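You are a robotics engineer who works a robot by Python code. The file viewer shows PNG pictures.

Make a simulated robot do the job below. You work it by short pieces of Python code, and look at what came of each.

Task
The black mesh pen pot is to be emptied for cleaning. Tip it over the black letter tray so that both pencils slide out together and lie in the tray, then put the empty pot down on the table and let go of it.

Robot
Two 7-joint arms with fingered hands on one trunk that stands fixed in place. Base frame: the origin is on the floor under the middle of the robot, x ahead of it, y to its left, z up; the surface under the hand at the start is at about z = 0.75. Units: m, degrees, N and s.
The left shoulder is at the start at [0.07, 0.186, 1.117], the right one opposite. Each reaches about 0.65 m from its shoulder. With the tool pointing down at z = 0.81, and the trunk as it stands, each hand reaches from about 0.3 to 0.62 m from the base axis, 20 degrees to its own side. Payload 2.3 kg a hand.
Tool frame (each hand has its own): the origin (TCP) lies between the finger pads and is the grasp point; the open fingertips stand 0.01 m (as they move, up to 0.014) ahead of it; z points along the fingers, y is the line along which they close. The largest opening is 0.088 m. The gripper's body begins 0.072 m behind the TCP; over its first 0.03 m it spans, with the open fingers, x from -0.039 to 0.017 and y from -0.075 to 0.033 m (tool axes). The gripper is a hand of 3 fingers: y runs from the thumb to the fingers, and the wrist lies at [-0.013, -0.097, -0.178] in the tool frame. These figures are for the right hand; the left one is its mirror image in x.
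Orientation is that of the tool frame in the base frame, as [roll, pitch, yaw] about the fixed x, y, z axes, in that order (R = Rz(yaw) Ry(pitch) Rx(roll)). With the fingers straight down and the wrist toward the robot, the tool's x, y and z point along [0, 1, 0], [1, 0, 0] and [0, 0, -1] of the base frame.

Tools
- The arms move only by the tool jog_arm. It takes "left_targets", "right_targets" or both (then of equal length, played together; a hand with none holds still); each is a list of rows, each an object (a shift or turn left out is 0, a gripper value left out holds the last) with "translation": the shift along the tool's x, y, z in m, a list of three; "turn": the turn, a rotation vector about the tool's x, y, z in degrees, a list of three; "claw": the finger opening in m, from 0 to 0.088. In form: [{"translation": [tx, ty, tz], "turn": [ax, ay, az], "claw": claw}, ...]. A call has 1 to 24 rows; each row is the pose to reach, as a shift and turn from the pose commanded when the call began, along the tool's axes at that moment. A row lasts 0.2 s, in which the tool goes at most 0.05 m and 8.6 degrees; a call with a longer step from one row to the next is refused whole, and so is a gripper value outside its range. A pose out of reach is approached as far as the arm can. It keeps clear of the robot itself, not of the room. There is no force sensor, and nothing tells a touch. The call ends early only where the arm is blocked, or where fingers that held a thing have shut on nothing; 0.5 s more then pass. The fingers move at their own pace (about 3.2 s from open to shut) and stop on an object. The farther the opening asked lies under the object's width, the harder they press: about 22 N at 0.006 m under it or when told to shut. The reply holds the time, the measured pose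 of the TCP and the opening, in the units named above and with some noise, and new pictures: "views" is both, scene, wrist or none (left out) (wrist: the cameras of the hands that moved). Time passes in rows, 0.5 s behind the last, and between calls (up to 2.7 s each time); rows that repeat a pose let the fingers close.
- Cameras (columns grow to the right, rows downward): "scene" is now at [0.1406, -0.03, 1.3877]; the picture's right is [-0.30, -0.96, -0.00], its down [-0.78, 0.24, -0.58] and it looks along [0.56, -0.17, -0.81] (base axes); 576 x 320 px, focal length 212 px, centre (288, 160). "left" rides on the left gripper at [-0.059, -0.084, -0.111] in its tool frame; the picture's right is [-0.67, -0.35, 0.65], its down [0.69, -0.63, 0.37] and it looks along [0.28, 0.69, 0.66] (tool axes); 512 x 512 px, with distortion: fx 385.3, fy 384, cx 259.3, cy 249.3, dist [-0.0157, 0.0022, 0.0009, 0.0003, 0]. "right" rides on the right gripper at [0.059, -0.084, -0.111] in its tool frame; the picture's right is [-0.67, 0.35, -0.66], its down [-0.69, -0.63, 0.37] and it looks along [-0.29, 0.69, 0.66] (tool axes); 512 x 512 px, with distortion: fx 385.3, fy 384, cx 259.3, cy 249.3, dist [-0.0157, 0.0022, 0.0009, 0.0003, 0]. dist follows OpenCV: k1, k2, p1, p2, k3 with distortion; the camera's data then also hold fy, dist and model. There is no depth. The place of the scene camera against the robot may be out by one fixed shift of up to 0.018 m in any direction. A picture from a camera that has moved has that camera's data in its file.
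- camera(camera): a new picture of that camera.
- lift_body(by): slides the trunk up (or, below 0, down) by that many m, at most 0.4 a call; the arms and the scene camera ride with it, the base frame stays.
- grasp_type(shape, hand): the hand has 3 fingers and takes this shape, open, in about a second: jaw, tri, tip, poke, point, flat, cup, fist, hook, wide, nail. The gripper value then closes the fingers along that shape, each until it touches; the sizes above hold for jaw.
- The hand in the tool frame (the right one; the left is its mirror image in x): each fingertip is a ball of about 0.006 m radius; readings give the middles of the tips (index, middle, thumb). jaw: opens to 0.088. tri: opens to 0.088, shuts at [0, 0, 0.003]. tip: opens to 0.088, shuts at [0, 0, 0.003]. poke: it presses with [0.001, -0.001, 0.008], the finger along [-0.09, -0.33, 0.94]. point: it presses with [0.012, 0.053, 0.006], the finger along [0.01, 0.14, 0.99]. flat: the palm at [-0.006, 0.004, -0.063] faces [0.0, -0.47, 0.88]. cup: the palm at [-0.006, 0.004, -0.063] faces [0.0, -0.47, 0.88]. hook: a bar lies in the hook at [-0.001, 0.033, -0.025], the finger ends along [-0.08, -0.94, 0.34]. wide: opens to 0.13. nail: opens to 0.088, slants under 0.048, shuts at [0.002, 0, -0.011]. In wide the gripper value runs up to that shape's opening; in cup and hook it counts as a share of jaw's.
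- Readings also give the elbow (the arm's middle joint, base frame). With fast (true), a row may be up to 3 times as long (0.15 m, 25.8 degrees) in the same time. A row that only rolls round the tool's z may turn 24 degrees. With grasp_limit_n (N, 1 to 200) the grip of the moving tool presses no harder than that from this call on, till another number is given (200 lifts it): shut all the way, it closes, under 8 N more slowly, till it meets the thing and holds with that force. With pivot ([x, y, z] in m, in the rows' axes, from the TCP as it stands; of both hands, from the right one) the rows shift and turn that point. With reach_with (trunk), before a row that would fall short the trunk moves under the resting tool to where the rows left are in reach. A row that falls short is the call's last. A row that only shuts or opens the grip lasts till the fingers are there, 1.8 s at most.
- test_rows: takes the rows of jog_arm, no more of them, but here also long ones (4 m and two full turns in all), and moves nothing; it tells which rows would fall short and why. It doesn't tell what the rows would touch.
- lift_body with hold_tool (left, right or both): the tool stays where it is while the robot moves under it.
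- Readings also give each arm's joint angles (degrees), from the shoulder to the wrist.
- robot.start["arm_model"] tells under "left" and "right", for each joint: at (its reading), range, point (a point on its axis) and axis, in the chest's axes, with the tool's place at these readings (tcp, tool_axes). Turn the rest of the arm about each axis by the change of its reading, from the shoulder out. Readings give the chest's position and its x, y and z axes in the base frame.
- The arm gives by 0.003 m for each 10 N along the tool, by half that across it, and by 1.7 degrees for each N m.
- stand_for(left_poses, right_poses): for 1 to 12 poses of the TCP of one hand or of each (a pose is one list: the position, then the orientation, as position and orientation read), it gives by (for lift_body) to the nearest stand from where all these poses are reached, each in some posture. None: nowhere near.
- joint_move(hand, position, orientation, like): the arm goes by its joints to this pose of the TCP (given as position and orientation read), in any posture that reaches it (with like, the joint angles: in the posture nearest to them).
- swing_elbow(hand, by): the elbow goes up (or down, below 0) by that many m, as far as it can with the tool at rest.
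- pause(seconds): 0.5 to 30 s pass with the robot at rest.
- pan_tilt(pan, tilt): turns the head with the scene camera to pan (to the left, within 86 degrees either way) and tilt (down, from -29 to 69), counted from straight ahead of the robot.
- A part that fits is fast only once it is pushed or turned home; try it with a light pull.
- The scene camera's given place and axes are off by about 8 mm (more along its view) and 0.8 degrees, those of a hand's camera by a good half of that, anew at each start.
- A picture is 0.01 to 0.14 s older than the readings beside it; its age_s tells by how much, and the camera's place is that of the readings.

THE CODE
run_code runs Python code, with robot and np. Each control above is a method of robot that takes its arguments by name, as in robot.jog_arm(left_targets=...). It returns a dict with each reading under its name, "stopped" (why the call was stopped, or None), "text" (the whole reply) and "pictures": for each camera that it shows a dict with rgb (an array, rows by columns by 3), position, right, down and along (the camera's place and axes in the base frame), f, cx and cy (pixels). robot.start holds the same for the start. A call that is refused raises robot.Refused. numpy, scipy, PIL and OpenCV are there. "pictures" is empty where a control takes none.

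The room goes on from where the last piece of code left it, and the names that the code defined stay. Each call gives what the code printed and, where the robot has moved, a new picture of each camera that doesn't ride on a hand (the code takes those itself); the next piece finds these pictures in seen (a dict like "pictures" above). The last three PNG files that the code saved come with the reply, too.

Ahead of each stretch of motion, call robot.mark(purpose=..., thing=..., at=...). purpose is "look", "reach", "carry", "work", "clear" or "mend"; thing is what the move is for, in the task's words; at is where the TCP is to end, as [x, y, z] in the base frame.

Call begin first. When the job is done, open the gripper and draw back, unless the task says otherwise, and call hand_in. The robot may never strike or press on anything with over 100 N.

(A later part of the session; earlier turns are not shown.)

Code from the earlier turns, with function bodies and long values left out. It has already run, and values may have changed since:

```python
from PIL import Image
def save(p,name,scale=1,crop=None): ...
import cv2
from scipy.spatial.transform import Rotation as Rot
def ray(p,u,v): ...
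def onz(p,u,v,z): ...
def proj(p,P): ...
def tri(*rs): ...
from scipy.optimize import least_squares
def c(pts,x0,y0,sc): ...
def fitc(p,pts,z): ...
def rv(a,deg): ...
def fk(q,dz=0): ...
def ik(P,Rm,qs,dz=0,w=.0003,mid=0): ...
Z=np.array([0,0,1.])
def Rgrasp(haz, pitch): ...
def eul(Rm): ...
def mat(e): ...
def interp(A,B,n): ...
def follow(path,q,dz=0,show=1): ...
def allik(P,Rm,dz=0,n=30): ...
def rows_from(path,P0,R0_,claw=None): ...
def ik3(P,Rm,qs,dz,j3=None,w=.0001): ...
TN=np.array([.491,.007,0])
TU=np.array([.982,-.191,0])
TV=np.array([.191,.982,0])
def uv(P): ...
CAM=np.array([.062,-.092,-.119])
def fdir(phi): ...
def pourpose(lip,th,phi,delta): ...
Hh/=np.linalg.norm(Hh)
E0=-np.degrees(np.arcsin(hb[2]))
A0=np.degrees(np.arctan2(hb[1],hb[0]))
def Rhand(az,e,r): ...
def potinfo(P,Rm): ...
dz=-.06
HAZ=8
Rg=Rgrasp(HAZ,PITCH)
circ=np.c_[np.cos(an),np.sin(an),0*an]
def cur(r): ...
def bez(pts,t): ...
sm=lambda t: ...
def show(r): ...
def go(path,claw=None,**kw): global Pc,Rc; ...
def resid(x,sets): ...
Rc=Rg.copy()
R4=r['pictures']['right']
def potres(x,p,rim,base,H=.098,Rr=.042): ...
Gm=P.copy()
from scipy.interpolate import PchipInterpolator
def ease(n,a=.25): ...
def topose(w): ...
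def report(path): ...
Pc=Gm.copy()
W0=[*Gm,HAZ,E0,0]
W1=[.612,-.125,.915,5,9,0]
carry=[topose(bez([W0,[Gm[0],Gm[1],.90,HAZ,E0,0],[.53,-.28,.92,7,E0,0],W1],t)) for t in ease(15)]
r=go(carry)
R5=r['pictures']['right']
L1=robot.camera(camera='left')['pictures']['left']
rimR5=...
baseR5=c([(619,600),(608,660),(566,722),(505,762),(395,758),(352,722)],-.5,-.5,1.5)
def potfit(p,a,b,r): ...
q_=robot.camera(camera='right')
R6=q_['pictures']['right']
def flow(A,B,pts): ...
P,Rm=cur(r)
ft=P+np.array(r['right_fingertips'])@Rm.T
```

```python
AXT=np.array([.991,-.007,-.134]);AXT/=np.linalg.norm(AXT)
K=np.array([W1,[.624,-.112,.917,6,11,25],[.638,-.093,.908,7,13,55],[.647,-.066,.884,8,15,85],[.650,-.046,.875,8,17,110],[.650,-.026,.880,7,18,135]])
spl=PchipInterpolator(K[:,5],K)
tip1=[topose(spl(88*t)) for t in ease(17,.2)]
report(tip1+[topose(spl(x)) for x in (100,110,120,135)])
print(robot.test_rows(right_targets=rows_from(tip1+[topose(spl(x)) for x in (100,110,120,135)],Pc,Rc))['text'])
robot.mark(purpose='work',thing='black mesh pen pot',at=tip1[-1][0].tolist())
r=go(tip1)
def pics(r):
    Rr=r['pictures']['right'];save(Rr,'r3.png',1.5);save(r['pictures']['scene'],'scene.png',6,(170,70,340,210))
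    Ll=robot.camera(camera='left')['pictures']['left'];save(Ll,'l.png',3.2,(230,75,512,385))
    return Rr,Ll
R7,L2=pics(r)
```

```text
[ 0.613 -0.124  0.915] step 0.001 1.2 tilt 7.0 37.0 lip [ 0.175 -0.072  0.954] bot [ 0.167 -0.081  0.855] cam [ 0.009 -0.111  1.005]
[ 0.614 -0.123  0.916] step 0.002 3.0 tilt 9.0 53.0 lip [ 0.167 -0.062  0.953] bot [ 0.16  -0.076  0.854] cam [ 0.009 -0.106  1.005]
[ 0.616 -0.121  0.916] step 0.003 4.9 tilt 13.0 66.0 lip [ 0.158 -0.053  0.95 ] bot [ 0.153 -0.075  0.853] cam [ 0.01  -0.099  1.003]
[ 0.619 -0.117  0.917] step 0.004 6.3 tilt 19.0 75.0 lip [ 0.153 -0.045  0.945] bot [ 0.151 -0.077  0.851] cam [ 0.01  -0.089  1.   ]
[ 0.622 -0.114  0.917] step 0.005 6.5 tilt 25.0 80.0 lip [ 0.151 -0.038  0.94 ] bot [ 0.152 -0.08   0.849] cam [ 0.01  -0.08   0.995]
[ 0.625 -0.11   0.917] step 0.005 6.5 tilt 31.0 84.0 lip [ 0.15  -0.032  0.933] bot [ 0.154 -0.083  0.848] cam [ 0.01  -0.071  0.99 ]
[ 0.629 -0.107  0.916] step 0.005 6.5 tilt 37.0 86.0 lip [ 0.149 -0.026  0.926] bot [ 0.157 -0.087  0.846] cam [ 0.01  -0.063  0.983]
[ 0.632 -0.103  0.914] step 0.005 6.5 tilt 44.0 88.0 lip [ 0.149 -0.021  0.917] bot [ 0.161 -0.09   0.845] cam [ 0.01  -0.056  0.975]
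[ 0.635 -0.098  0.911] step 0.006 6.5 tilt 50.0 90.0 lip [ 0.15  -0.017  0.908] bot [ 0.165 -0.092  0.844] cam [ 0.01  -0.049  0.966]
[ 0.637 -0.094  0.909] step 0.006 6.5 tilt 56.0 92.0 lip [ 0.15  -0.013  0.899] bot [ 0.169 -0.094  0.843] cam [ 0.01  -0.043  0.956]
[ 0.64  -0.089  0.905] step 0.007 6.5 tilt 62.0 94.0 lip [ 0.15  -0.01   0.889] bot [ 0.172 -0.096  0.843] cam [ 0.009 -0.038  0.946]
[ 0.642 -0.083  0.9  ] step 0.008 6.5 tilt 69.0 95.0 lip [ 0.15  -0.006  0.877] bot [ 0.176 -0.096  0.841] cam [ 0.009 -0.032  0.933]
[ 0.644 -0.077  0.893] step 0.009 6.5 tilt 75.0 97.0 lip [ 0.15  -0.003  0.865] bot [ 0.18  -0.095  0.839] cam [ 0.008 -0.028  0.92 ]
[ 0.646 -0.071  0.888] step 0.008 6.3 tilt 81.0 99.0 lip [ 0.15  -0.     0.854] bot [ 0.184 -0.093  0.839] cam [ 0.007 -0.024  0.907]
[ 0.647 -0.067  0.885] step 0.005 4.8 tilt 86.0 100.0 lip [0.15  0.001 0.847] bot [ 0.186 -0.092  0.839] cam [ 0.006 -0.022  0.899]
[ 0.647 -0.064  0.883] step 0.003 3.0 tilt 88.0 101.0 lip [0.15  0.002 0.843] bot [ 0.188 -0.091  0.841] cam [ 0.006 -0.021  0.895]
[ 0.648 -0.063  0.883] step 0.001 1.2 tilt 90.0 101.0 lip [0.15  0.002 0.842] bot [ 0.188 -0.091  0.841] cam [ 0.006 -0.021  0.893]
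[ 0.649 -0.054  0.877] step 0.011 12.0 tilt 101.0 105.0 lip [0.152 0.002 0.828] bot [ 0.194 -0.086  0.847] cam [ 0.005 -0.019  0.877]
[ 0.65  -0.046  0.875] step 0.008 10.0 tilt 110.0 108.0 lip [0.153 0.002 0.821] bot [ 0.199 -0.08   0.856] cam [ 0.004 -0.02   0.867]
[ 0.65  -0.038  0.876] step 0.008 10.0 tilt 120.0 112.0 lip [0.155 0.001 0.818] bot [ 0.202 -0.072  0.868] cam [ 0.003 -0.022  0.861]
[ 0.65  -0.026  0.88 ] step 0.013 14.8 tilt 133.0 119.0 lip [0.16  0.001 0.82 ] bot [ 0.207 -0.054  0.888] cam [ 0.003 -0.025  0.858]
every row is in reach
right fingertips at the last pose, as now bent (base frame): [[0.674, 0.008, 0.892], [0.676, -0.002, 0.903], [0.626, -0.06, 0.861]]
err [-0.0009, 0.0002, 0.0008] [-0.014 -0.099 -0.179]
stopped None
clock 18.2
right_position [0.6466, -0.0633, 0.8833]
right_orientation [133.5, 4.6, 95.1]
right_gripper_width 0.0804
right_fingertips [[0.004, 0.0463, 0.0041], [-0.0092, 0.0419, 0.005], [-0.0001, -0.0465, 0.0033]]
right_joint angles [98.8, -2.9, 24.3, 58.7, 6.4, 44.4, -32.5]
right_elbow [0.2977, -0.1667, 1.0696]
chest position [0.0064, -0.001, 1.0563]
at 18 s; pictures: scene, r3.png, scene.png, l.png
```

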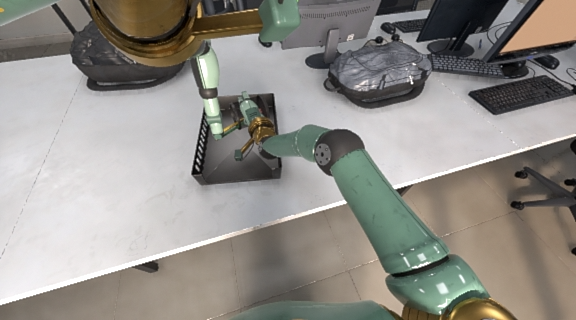

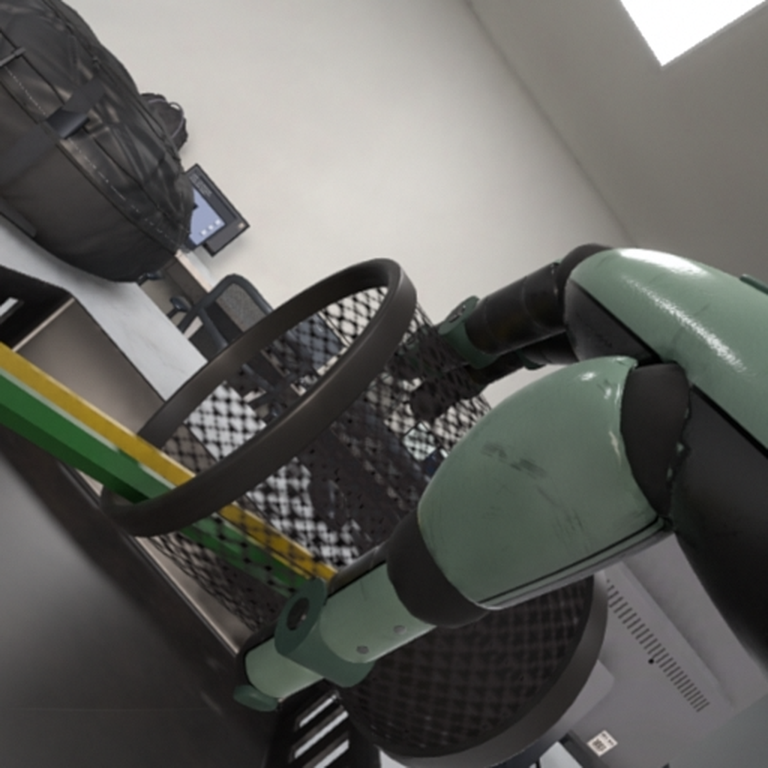

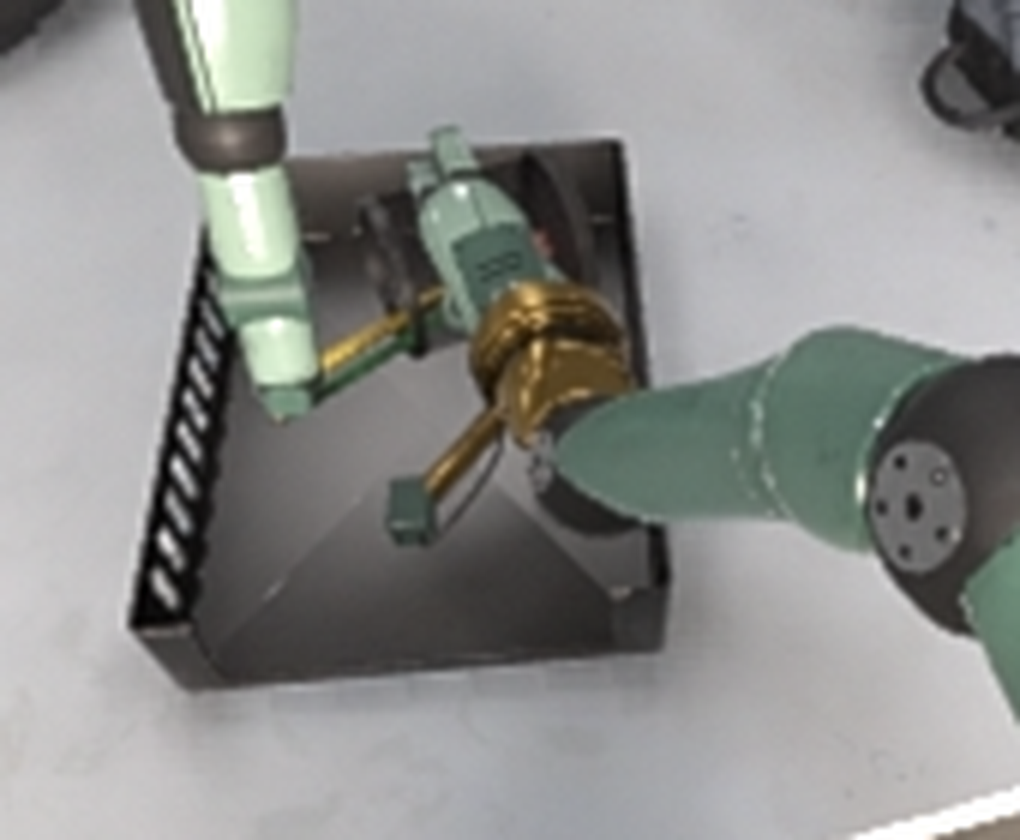

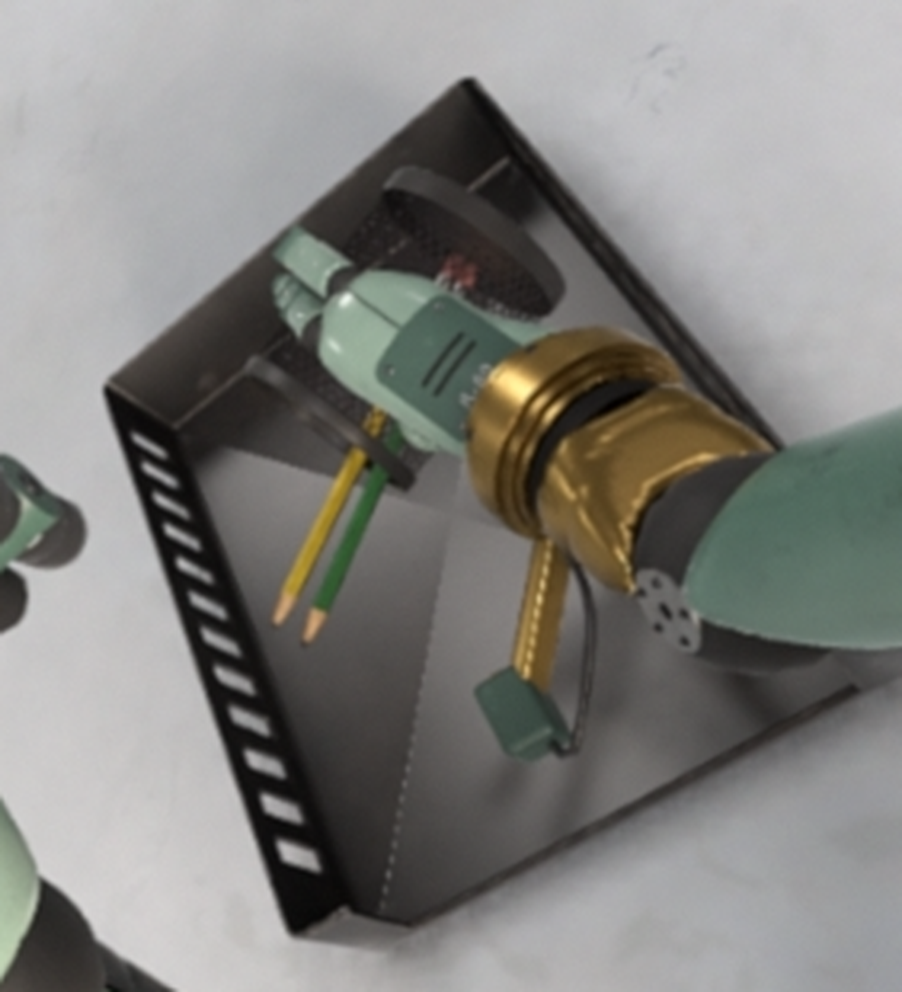

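```python
def plane(p,a,b):
    o,d1=ray(p,*a);_,d2=ray(p,*b);n=np.cross(d1,d2);return o,n/np.linalg.norm(n)
def hit(pl,rr): return rr[0]+rr[1]*((pl[0]-rr[0])@pl[1])/(rr[1]@pl[1])
lp=lambda X,Y:(229.5+X/3.2,74.5+Y/3.2)
for nm,a,b,t,e in (('y',(0,357),(330,573),(275,625),(458,262)),('g',(0,400),(300,585),(305,645),(470,272))):
    pl=plane(R7,np.array(a)/1.5,np.array(b)/1.5)
    T=hit(pl,ray(L2,*lp(*t)));E=hit(pl,ray(L2,*lp(*e)));d=T-E
    print(nm,uv(T),uv(E),np.linalg.norm(d),np.degrees(np.arctan2(d[1],d[0])),np.degrees(np.arcsin(d[2]/np.linalg.norm(d))))
print([uv(onz(L2,*lp(*x),.755)) for x in ((175,427),(345,915),(510,160),(450,510))])
```

```text
y [0.11  0.064 0.843] [ 0.199 -0.078  0.858] 0.16866334212064477 111.19668010614153 -4.943716551863266
g [0.092 0.054 0.846] [ 0.197 -0.079  0.852] 0.16987985865024752 117.21313121027713 -2.059197352974935
[array([0.335, 0.116, 0.755]), array([0.021, 0.122, 0.755]), array([ 0.335, -0.119,  0.755]), array([ 0.171, -0.004,  0.755])]
at 18 s; pictures: none, as the robot has not moved
```

```python
Wa=spl(88);Wb=np.array([.668,-.052,.878,4,17.5,126])
tip2=[topose(bez([Wa,[.668,-.062,.872,5.5,16.5,107],Wb],t)) for t in ease(12,.25)]
report(tip2)
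Wc=np.array([.688,-.118,.912,6,16,132])
q=np.array(r['right_joint angles'])
for P,Rm in tip2[3::4]+[topose(Wc)]:
    q,e,a=ik3(P,Rm,q,dz);pts=fk(q,dz)[2];print(q.round(0),round(e,4),np.linalg.norm(pts[5]-pts[1]))
t=robot.test_rows(right_targets=rows_from(tip2+[topose(Wc)],Pc,Rc))['text'];print(t)
if t.startswith('every'):
    robot.mark(purpose='work',thing='black mesh pen pot',at=Wb[:3].tolist())
    r=go(tip2);R8,L3=pics(r)
```

```text
[ 0.648 -0.063  0.882] step 0.001 0.8 tilt 90.0 101.0 lip [0.151 0.001 0.841] bot [ 0.189 -0.091  0.841] cam [ 0.007 -0.021  0.892]
[ 0.651 -0.063  0.881] step 0.003 2.1 tilt 92.0 102.0 lip [0.154 0.001 0.838] bot [ 0.192 -0.092  0.842] cam [ 0.009 -0.021  0.888]
[ 0.654 -0.063  0.879] step 0.004 3.4 tilt 96.0 102.0 lip [ 0.158 -0.001  0.834] bot [ 0.197 -0.092  0.844] cam [ 0.012 -0.021  0.883]
[ 0.657 -0.062  0.878] step 0.004 4.1 tilt 100.0 103.0 lip [ 0.162 -0.003  0.83 ] bot [ 0.202 -0.093  0.847] cam [ 0.015 -0.021  0.878]
[ 0.66  -0.061  0.877] step 0.003 4.1 tilt 104.0 104.0 lip [ 0.166 -0.004  0.827] bot [ 0.206 -0.093  0.85 ] cam [ 0.017 -0.021  0.873]
[ 0.663 -0.06   0.876] step 0.003 4.1 tilt 108.0 105.0 lip [ 0.169 -0.006  0.824] bot [ 0.21  -0.092  0.854] cam [ 0.019 -0.022  0.869]
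[ 0.665 -0.059  0.876] step 0.002 4.1 tilt 111.0 106.0 lip [ 0.172 -0.008  0.822] bot [ 0.213 -0.091  0.858] cam [ 0.021 -0.023  0.866]
[ 0.666 -0.057  0.876] step 0.002 4.1 tilt 115.0 107.0 lip [ 0.174 -0.01   0.82 ] bot [ 0.216 -0.09   0.863] cam [ 0.022 -0.024  0.863]
[ 0.667 -0.055  0.876] step 0.002 4.1 tilt 119.0 108.0 lip [ 0.176 -0.011  0.819] bot [ 0.219 -0.087  0.868] cam [ 0.023 -0.026  0.861]
[ 0.668 -0.054  0.877] step 0.002 3.4 tilt 122.0 110.0 lip [ 0.177 -0.013  0.819] bot [ 0.221 -0.085  0.872] cam [ 0.023 -0.027  0.86 ]
[ 0.668 -0.052  0.878] step 0.001 2.1 tilt 124.0 111.0 lip [ 0.178 -0.013  0.819] bot [ 0.222 -0.084  0.875] cam [ 0.023 -0.028  0.859]
[ 0.668 -0.052  0.878] step 0.001 0.8 tilt 125.0 111.0 lip [ 0.178 -0.014  0.819] bot [ 0.222 -0.083  0.877] cam [ 0.023 -0.028  0.859]
[ 93.  -7.  20.  44.   9.  36. -42.] 0.0 0.4252030894045675
[ 88. -12.  13.  31.  16.  28. -58.] 0.0 0.4362241542304318
[ 86. -14.  10.  26.  21.  23. -71.] 0.0 0.4391185434465915
[ 93.  -3.  16.  31. -12.  20. -52.] 0.0 0.43607293970419747
every row is in reach
right fingertips at the last pose, as now bent (base frame): [[0.715, -0.084, 0.928], [0.716, -0.096, 0.935], [0.663, -0.15, 0.89]]
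err [-0.0001, 0.001, 0.0] [-0.004  0.295 -0.057]
stopped None
clock 21.1
right_position [0.6679, -0.051, 0.878]
right_orientation [139.0, 40.7, 104.6]
right_gripper_width 0.0797
right_fingertips [[0.0052, 0.0445, 0.0039], [-0.0092, 0.0407, 0.0051], [-0.0009, -0.046, 0.0031]]
right_joint angles [91.6, -14.5, 9.0, 35.6, 19.7, 28.0, -66.1]
right_elbow [0.2902, -0.1252, 1.038]
chest position [0.0064, -0.0006, 1.0563]
at 21 s; pictures: scene, r3.png, scene.png, l.png
```

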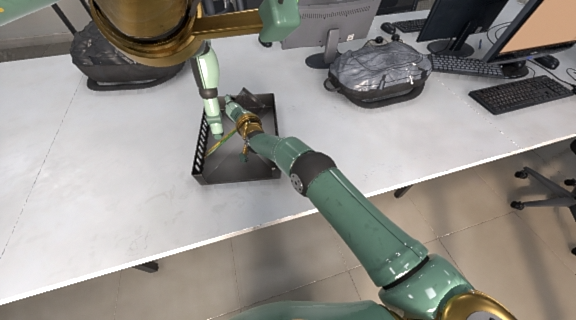

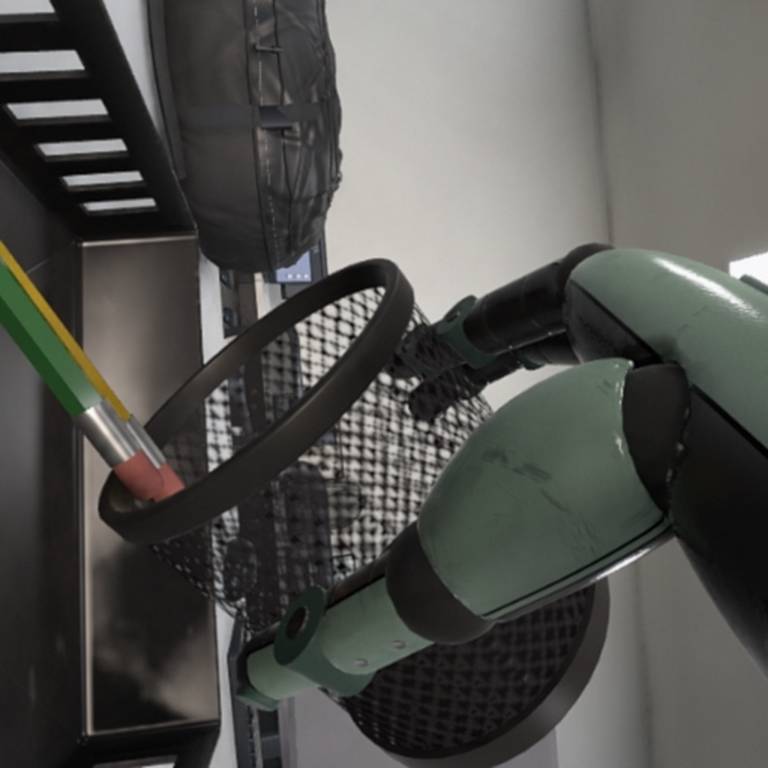

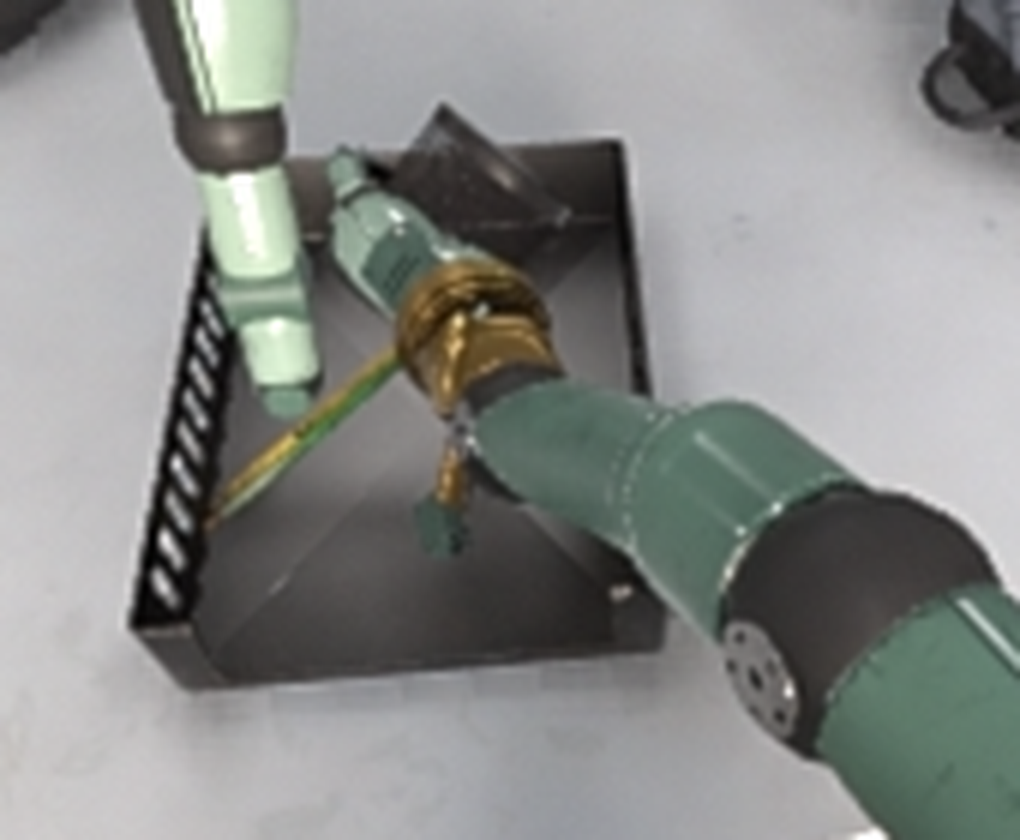

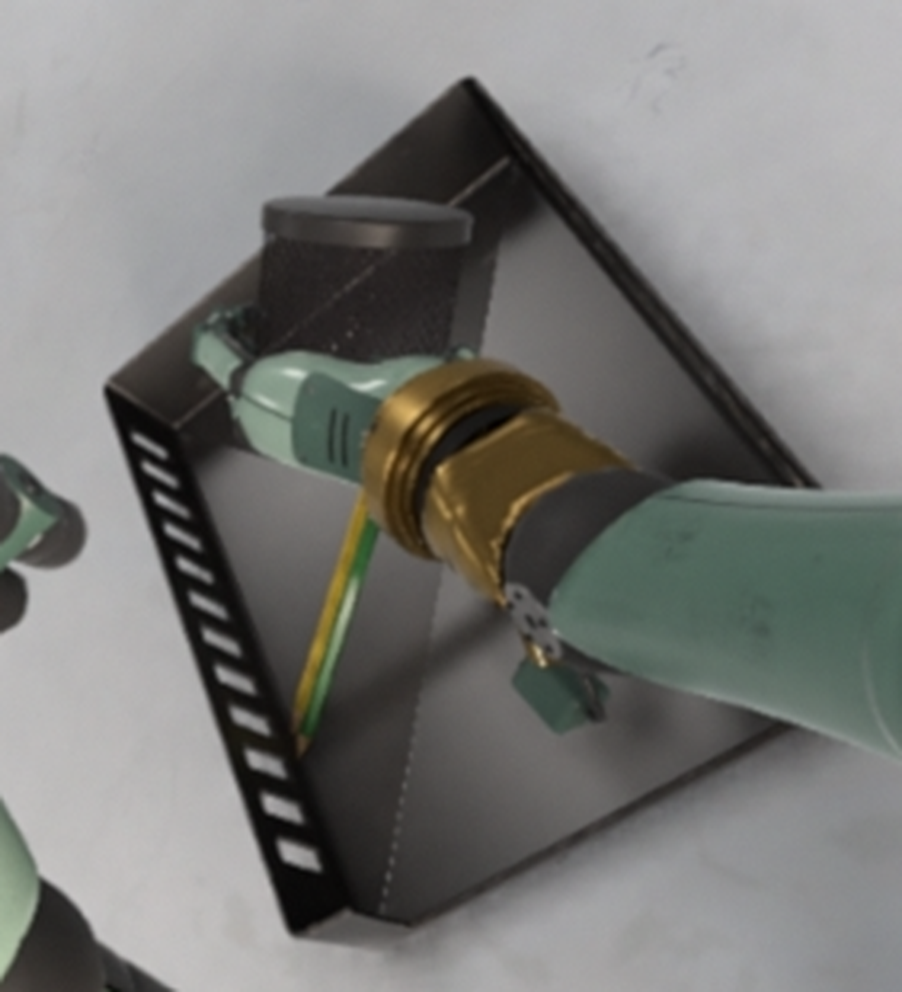

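```python
Wc=np.array([.677,-.096,.882,5,17,130])
wd=[topose(bez([Wb,[.675,-.075,.874,4.5,17.5,129],Wc],t)) for t in ease(7,.3)]
report(wd)
robot.mark(purpose='work',thing='black mesh pen pot',at=Wc[:3].tolist())
r=go(wd);R9,L4=pics(r)
```

```text
[ 0.669 -0.055  0.878] step 0.003 0.3 tilt 125.0 111.0 lip [ 0.18  -0.016  0.819] bot [ 0.223 -0.085  0.877] cam [ 0.025 -0.031  0.858]
[ 0.671 -0.061  0.877] step 0.007 0.9 tilt 126.0 112.0 lip [ 0.183 -0.023  0.818] bot [ 0.227 -0.091  0.877] cam [ 0.028 -0.039  0.857]
[ 0.673 -0.07   0.877] step 0.009 1.0 tilt 127.0 112.0 lip [ 0.187 -0.032  0.818] bot [ 0.231 -0.099  0.878] cam [ 0.032 -0.049  0.856]
[ 0.675 -0.079  0.878] step 0.009 0.9 tilt 128.0 113.0 lip [ 0.191 -0.041  0.818] bot [ 0.235 -0.107  0.879] cam [ 0.036 -0.059  0.856]
[ 0.676 -0.088  0.879] step 0.009 0.7 tilt 128.0 113.0 lip [ 0.195 -0.05   0.82 ] bot [ 0.239 -0.115  0.882] cam [ 0.039 -0.068  0.857]
[ 0.677 -0.094  0.881] step 0.007 0.4 tilt 129.0 114.0 lip [ 0.197 -0.056  0.822] bot [ 0.241 -0.12   0.884] cam [ 0.041 -0.075  0.859]
[ 0.677 -0.096  0.882] step 0.002 0.2 tilt 129.0 114.0 lip [ 0.197 -0.059  0.822] bot [ 0.242 -0.123  0.885] cam [ 0.042 -0.077  0.859]
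err [-0.001, 0.0013, -0.0003] [ 0.103  0.053 -0.155]
stopped None
clock 23.4
right_position [0.676, -0.0947, 0.8817]
right_orientation [139.0, 44.5, 106.7]
right_gripper_width 0.0784
right_fingertips [[0.0052, 0.0445, 0.0039], [-0.0087, 0.0407, 0.0041], [0.0, -0.0462, 0.0032]]
right_joint angles [94.1, -7.8, 8.2, 40.8, 2.7, 28.6, -55.1]
right_elbow [0.2962, -0.1536, 1.0478]
chest position [0.0064, -0.0011, 1.0563]
at 23 s; pictures: scene, r3.png, scene.png, l.png
```

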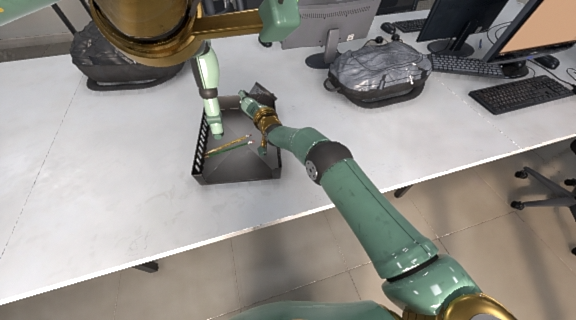

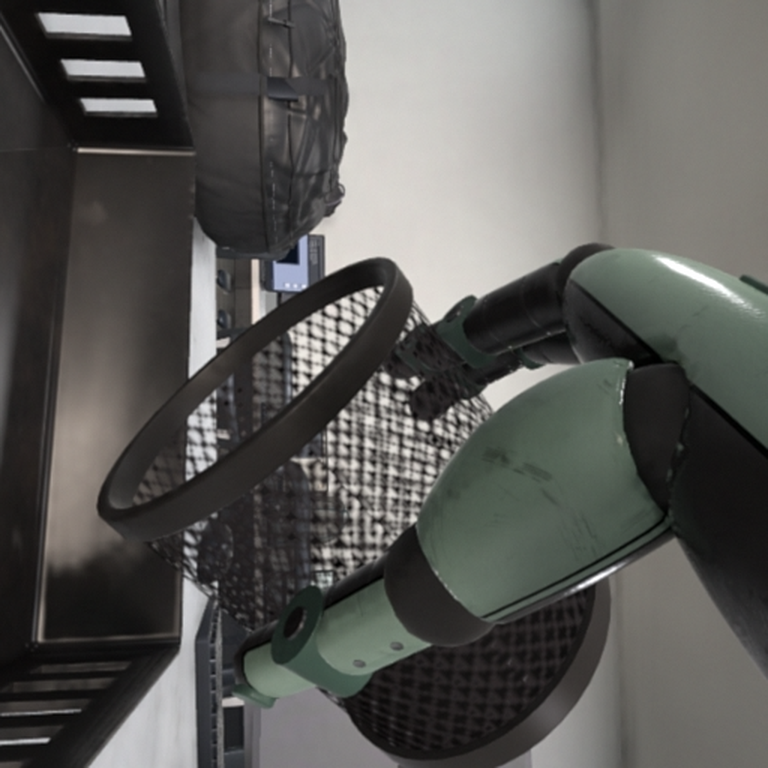

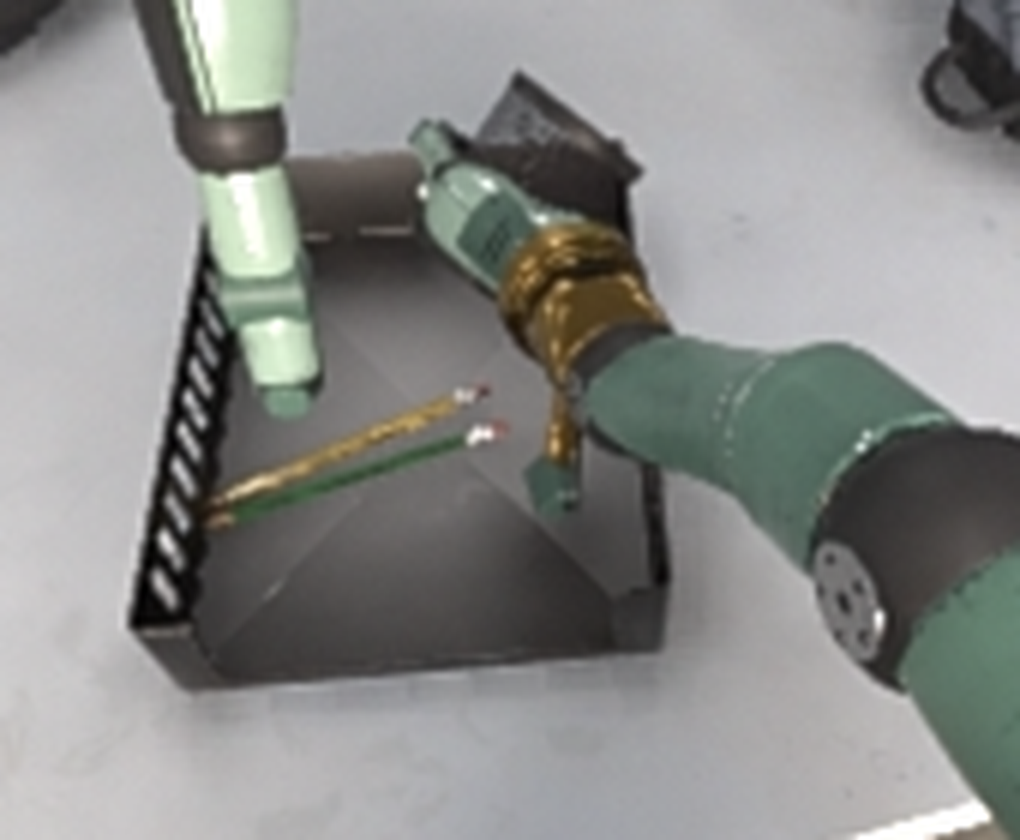

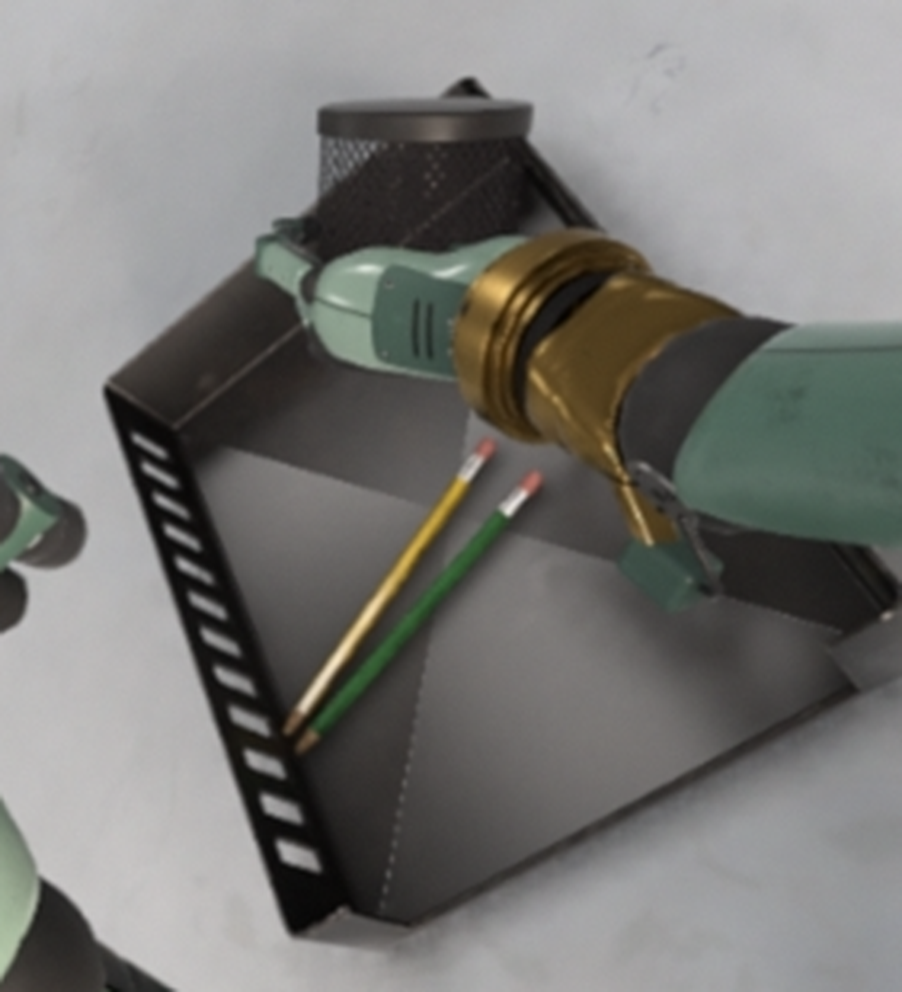

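```python
save(R9,'b.png',3,(50,140,430,512))
rimR9=c([(372,257),(395,261),(413,298),(405,333),(360,397),(290,466),(220,517),(145,542),(115,531),(97,503),(150,420),(230,345),(300,292),(340,269)],-.5,-.5,1.5)
baseR9=c([(610,605),(598,660),(560,718),(500,757),(450,767),(385,752),(342,715)],-.5,-.5,1.5)
ct,at=potfit(R9,rimR9,baseR9,r)
P,Rm=cur(r)
im=np.array(Image.open('b.png'))
e1=np.cross(at,[0,1,0]);e1/=np.linalg.norm(e1);e2=np.cross(at,e1)
for h in (.044,.038,-.054,-.048):
    ring=ct+at*h+.042*(circ[::8,:1]*e1+circ[::8,1:2]*e2)
    for u,v in (proj(R9,P+ring@Rm.T)+.5-[50,140])*3: cv2.circle(im,(int(u),int(v)),2,(255,0,0),-1)
Image.fromarray(im).save('b.png')
print('bottom centre in tool',ct-at*.056)
```

```text
centre tool [-0.0011, -0.0041, 0.0044] axis tool [ 0.988 -0.012 -0.153] tilt 3.3 1.3221735978264637
bottom centre in tool [-0.056 -0.003  0.013]
at 23 s; pictures: b.png
```

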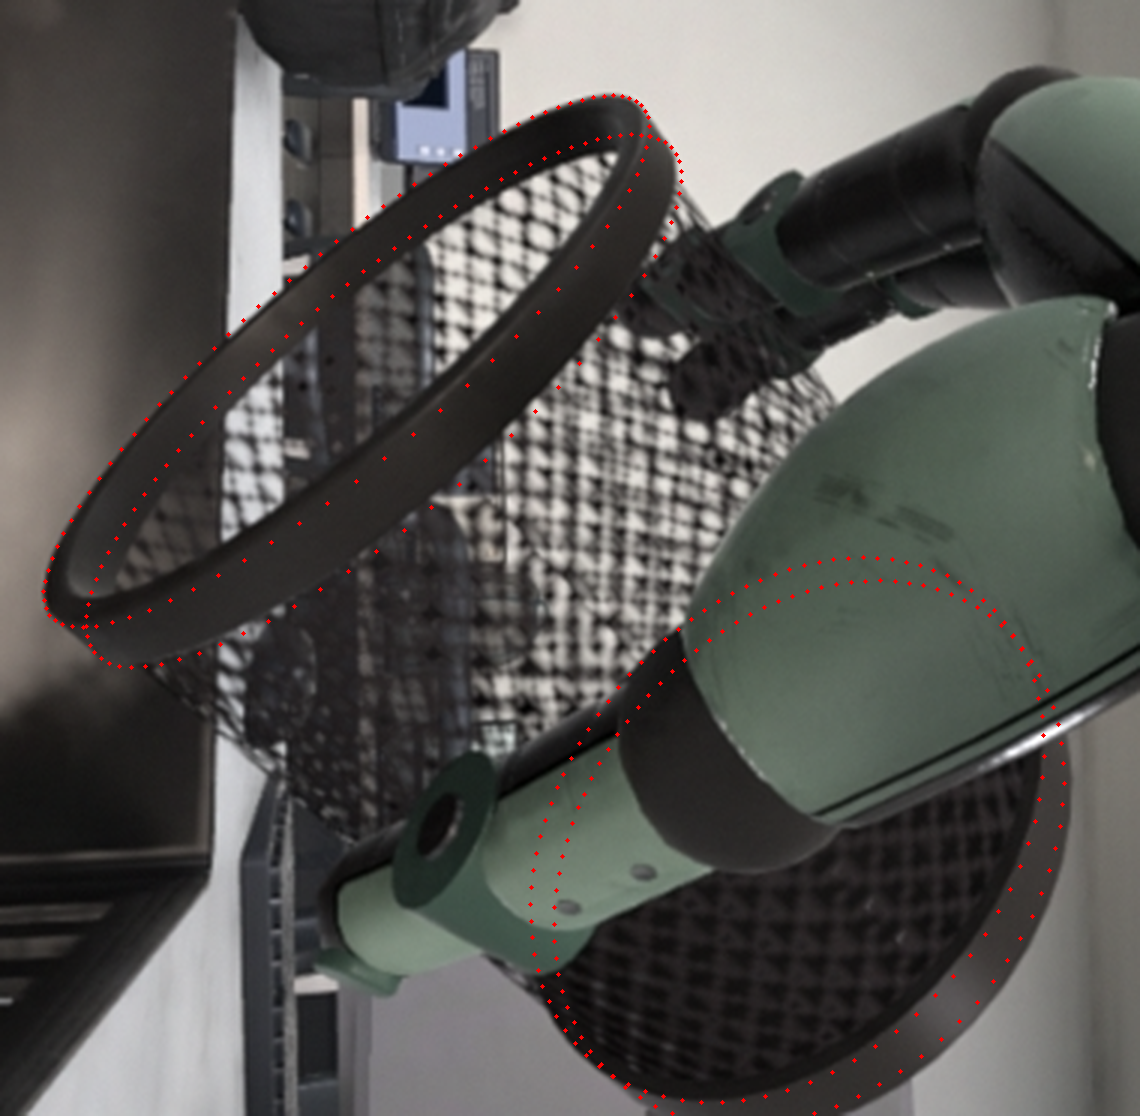

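```python
AXT=at.copy()
Rd=Rgrasp(HAZ,8.7);print(Rd@at)
hd=Rd@Hh;azd=np.degrees(np.arctan2(hd[1],hd[0]))-A0;ed=-np.degrees(np.arcsin(hd[2]))
rd=least_squares(lambda x:(Rhand(azd,x[0],x[1])@at)[:2],[ed,0]).x;print(azd,rd)
Rd=Rhand(azd,*rd)
D=np.array([.4805,-.359,Gm[2]])-Rd@ct;print('D',D)
Wd=np.array([*(D+[0,0,.012]),azd,*rd])
n=24;ts=ease(n,.2);back=[]
rt=np.r_[ease(20,.15),np.ones(4)]
for t,t2 in zip(ts,rt):
    p=bez([Wc[:3],[.665,-.105,.94],[.56,-.22,.94],[D[0],D[1],.90],Wd[:3]],t)
    back.append(topose([*p,*(Wc[3:]+(Wd[3:]-Wc[3:])*t2)]))
body=np.concatenate([ct+at*h+.042*(circ[::30,:1]*e1+circ[::30,1:2]*e2) for h in np.linspace(-.056,.044,5)])
wall=np.array([TN+TU*u-TV*.121+Z*z for u in np.linspace(0,.335,60) for z in np.linspace(.75,.827,9)]+[TN+TV*v+Z*.827 for v in (-.11,-.1,-.09)])
balls=[(CAM,.025),(np.array([-.013,-.055,-.122]),.04),(np.array([-.013,-.097,-.178]),.045),(np.array([0,-.047,0]),.01),(np.array([0,-.035,-.05]),.018)]
prev=(Pc,Rc);mn=1
for P,Rm in back:
    d1=np.linalg.norm((P+body@Rm.T)[:,None]-wall[None],axis=2).min()
    d2=[np.linalg.norm(P+Rm@b-wall,axis=1).min()-rr for b,rr in balls];mn=min(mn,d1,*d2)
    print(P,np.linalg.norm(P-prev[0]).round(3),np.degrees(Rot.from_matrix(Rm@prev[1].T).magnitude()).round(1),round(d1,3),np.array(d2));prev=(P,Rm)
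t=robot.test_rows(right_targets=rows_from(back,Pc,Rc))['text'];print(t,mn)
```

```text
[-0.009  0.008  1.   ]
8.150296751976319 [ 4.393 -2.118]
D [ 0.48  -0.365  0.808]
[ 0.677 -0.096  0.884] 0.002 1.6 0.032 [0.031 0.068 0.071 0.029 0.058]
[ 0.675 -0.097  0.888] 0.004 4.1 0.033 [0.034 0.071 0.073 0.032 0.061]
[ 0.673 -0.1    0.893] 0.007 6.5 0.036 [0.04  0.075 0.077 0.034 0.065]
[ 0.668 -0.104  0.9  ] 0.01 7.7 0.038 [0.048 0.079 0.082 0.038 0.069]
[ 0.661 -0.113  0.908] 0.013 7.7 0.04 [0.056 0.085 0.088 0.041 0.073]
[ 0.651 -0.124  0.914] 0.016 7.7 0.042 [0.064 0.09  0.094 0.043 0.077]
[ 0.639 -0.138  0.919] 0.019 7.7 0.044 [0.073 0.096 0.102 0.047 0.081]
[ 0.626 -0.153  0.922] 0.021 7.7 0.047 [0.083 0.103 0.111 0.051 0.086]
[ 0.612 -0.171  0.923] 0.022 7.7 0.054 [0.093 0.111 0.122 0.058 0.093]
[ 0.598 -0.189  0.923] 0.024 7.7 0.062 [0.103 0.122 0.136 0.067 0.103]
[ 0.583 -0.209  0.922] 0.025 7.7 0.072 [0.117 0.134 0.151 0.079 0.114]
[ 0.568 -0.229  0.919] 0.025 7.7 0.084 [0.132 0.148 0.167 0.092 0.128]
[ 0.554 -0.249  0.914] 0.025 7.7 0.099 [0.15  0.163 0.185 0.107 0.143]
[ 0.54  -0.269  0.909] 0.025 7.7 0.115 [0.169 0.179 0.203 0.122 0.158]
[ 0.527 -0.289  0.902] 0.024 7.7 0.131 [0.189 0.196 0.221 0.138 0.174]
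[ 0.515 -0.307  0.893] 0.023 7.7 0.146 [0.209 0.212 0.238 0.153 0.19 ]
[ 0.504 -0.323  0.883] 0.022 7.7 0.16 [0.228 0.227 0.254 0.167 0.204]
[ 0.495 -0.338  0.872] 0.02 6.5 0.172 [0.244 0.24  0.268 0.18  0.217]
[ 0.488 -0.35   0.86 ] 0.019 4.0 0.183 [0.256 0.252 0.28  0.191 0.228]
[ 0.483 -0.358  0.847] 0.016 1.6 0.191 [0.262 0.26  0.288 0.198 0.235]
[ 0.481 -0.363  0.836] 0.012 0.0 0.196 [0.263 0.264 0.292 0.202 0.239]
[ 0.48  -0.364  0.828] 0.009 0.0 0.198 [0.263 0.266 0.294 0.204 0.241]
[ 0.48  -0.365  0.822] 0.006 0.0 0.198 [0.262 0.266 0.294 0.204 0.241]
[ 0.48  -0.365  0.82 ] 0.002 0.0 0.198 [0.261 0.266 0.294 0.204 0.241]
every row is in reach
right fingertips at the last pose, as now bent (base frame): [[0.509, -0.398, 0.824], [0.505, -0.396, 0.81], [0.453, -0.326, 0.82]] 0.02949335520362096
at 23 s; pictures: scene
```

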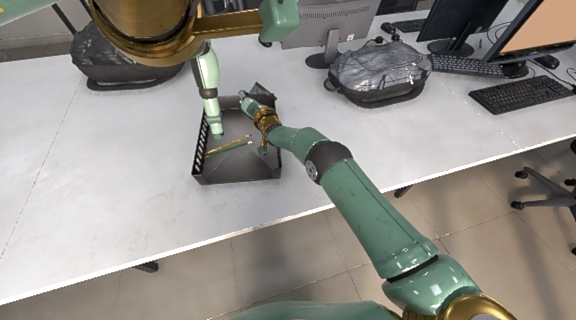

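```python
robot.mark(purpose='carry',thing='empty pen pot',at=D.tolist())
r=go(back)
R10=r['pictures']['right'];save(R10,'r3.png',1.5);save(r['pictures']['scene'],'scene.png',5,(180,80,440,220))
```

```text
err [-0.0018, 0.0014, 0.0004] [-0.059  0.031  0.291]
stopped None
clock 29.3
right_position [0.4778, -0.3634, 0.8204]
right_orientation [-175.9, -81.1, 32.8]
right_gripper_width 0.0795
right_fingertips [[0.0042, 0.0458, 0.0042], [-0.0096, 0.0432, 0.005], [-0.0009, -0.0452, 0.0024]]
right_joint angles [83.1, 65.6, 33.0, 82.1, -65.2, 56.4, 77.9]
right_elbow [0.1727, -0.3869, 1.0249]
chest position [0.0055, -0.0029, 1.0571]
at 29 s; pictures: scene, r3.png, scene.png
```

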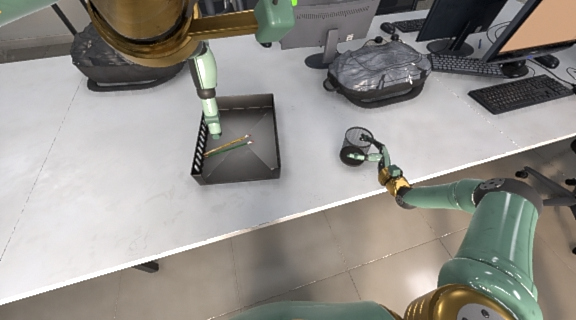

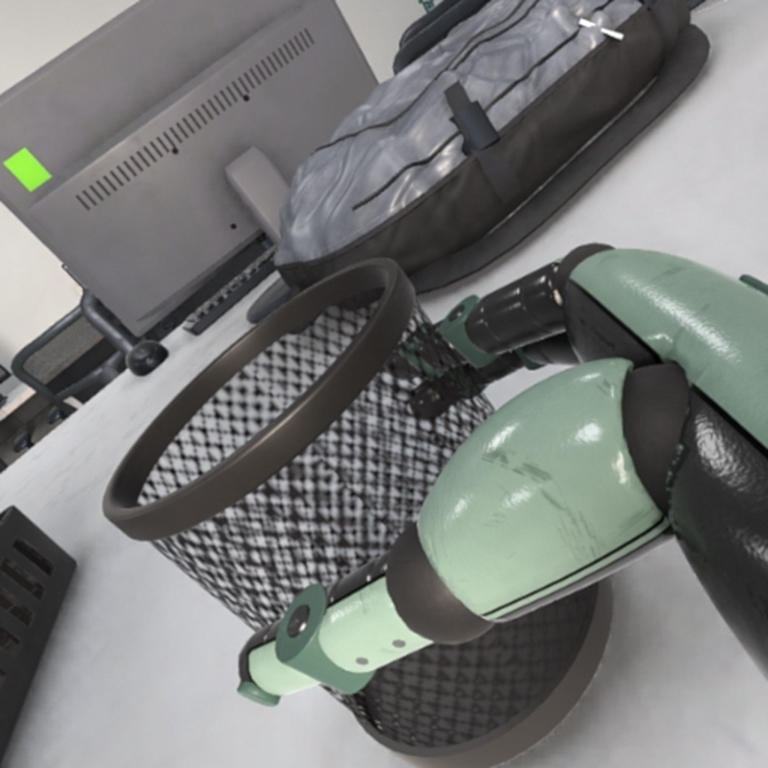

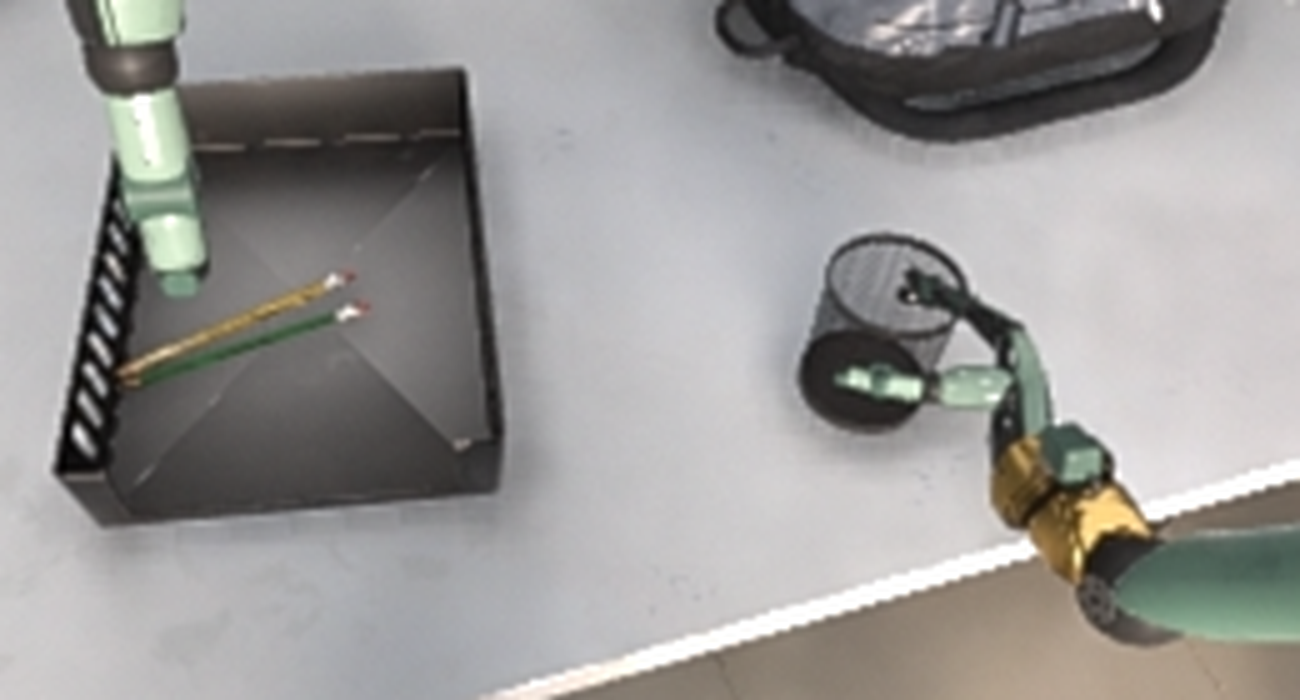

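```python
P0=Pc.copy()
r=go([(P0-[0,0,d],Rd) for d in (.004,.009,.012,.0137)])
R11=r['pictures']['right'];save(R11,'r3.png',1.5)
print(flow(R10,R11,np.array([(395,261),(104,500),(340,330),(220,420),(330,480)])/1.5))
```

```text
err [-0.0011, 0.0, 0.002] [-0.082 -0.103  0.198]
stopped None
clock 30.4
right_position [0.4785, -0.3648, 0.8083]
right_orientation [-176.5, -81.2, 33.3]
right_gripper_width 0.0795
right_fingertips [[0.0055, 0.0458, 0.0038], [-0.0096, 0.0432, 0.005], [-0.0009, -0.0452, 0.0024]]
right_joint angles [78.9, 62.6, 33.4, 78.1, -64.3, 58.9, 80.2]
right_elbow [0.1802, -0.3845, 1.0153]
chest position [0.003, -0.0029, 1.0582]
[[-3.297 -6.266]
 [-1.212 -2.157]
 [ 9.834 -6.983]
 [-1.796 -2.499]
 [ 5.085 -0.947]]
at 30 s; pictures: scene, r3.png
```

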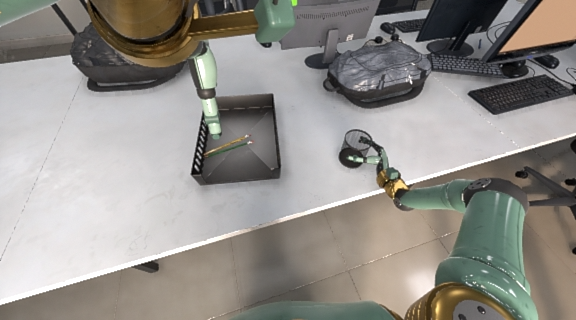

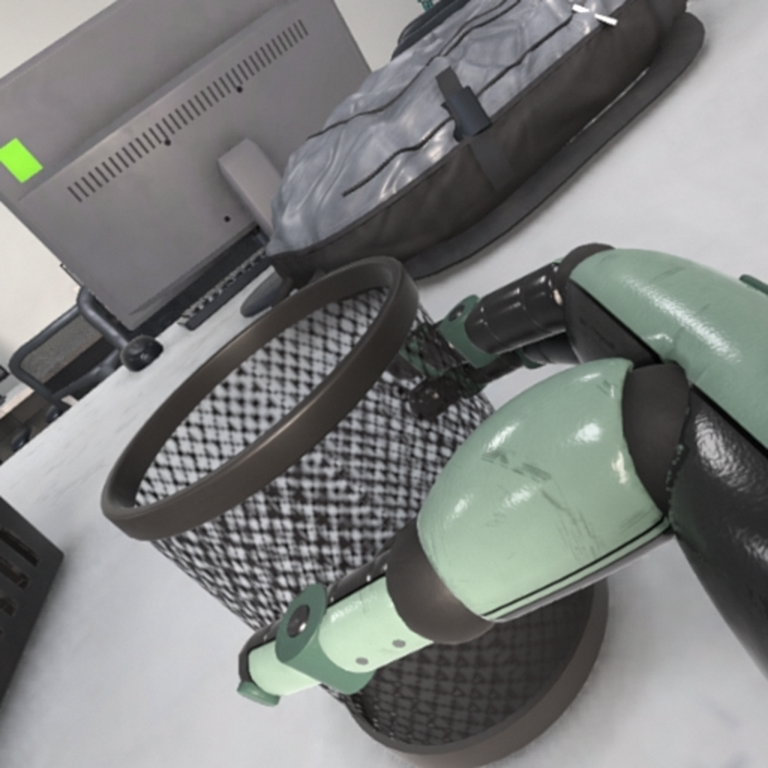

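```python
P0=Pc.copy();END=P0-.10*Rd[:,2]+[0,0,.05]
ret=[(P0,Rd)]+[(bez([P0,P0-.065*Rd[:,2],END],t),Rd) for t in ease(7,.3)]
print(robot.test_rows(right_targets=rows_from(ret,Pc,Rc))['text'])
robot.mark(purpose='clear',thing='empty pen pot',at=END.tolist())
r=go(ret,[.115]*len(ret))
R12=r['pictures']['right'];save(R12,'r3.png',1.5);S9=r['pictures']['scene'];save(S9,'scene.png',5,(180,80,460,220))
L9=robot.camera(camera='left')['pictures']['left'];save(L9,'l.png',3.2,(230,75,512,385))
```

```text
every row is in reach
right fingertips at the last pose, as now bent (base frame): [[0.431, -0.458, 0.876], [0.427, -0.455, 0.862], [0.375, -0.386, 0.871]]
err [-0.0002, 0.001, -0.0008] [-0.033  0.283  0.078]
stopped None
clock 33.5
right_position [0.4001, -0.4228, 0.8709]
right_orientation [-174.9, -80.9, 31.6]
right_gripper_width 0.1142
right_fingertips [[0.0049, 0.0631, -0.0061], [-0.0092, 0.0631, -0.005], [0.0, -0.0636, -0.0058]]
right_joint angles [101.8, 101.2, 36.6, 93.0, -103.4, 34.2, 90.8]
right_elbow [0.0445, -0.4137, 1.0308]
chest position [0.0029, -0.0035, 1.0588]
at 34 s; pictures: scene, r3.png, scene.png, l.png
```

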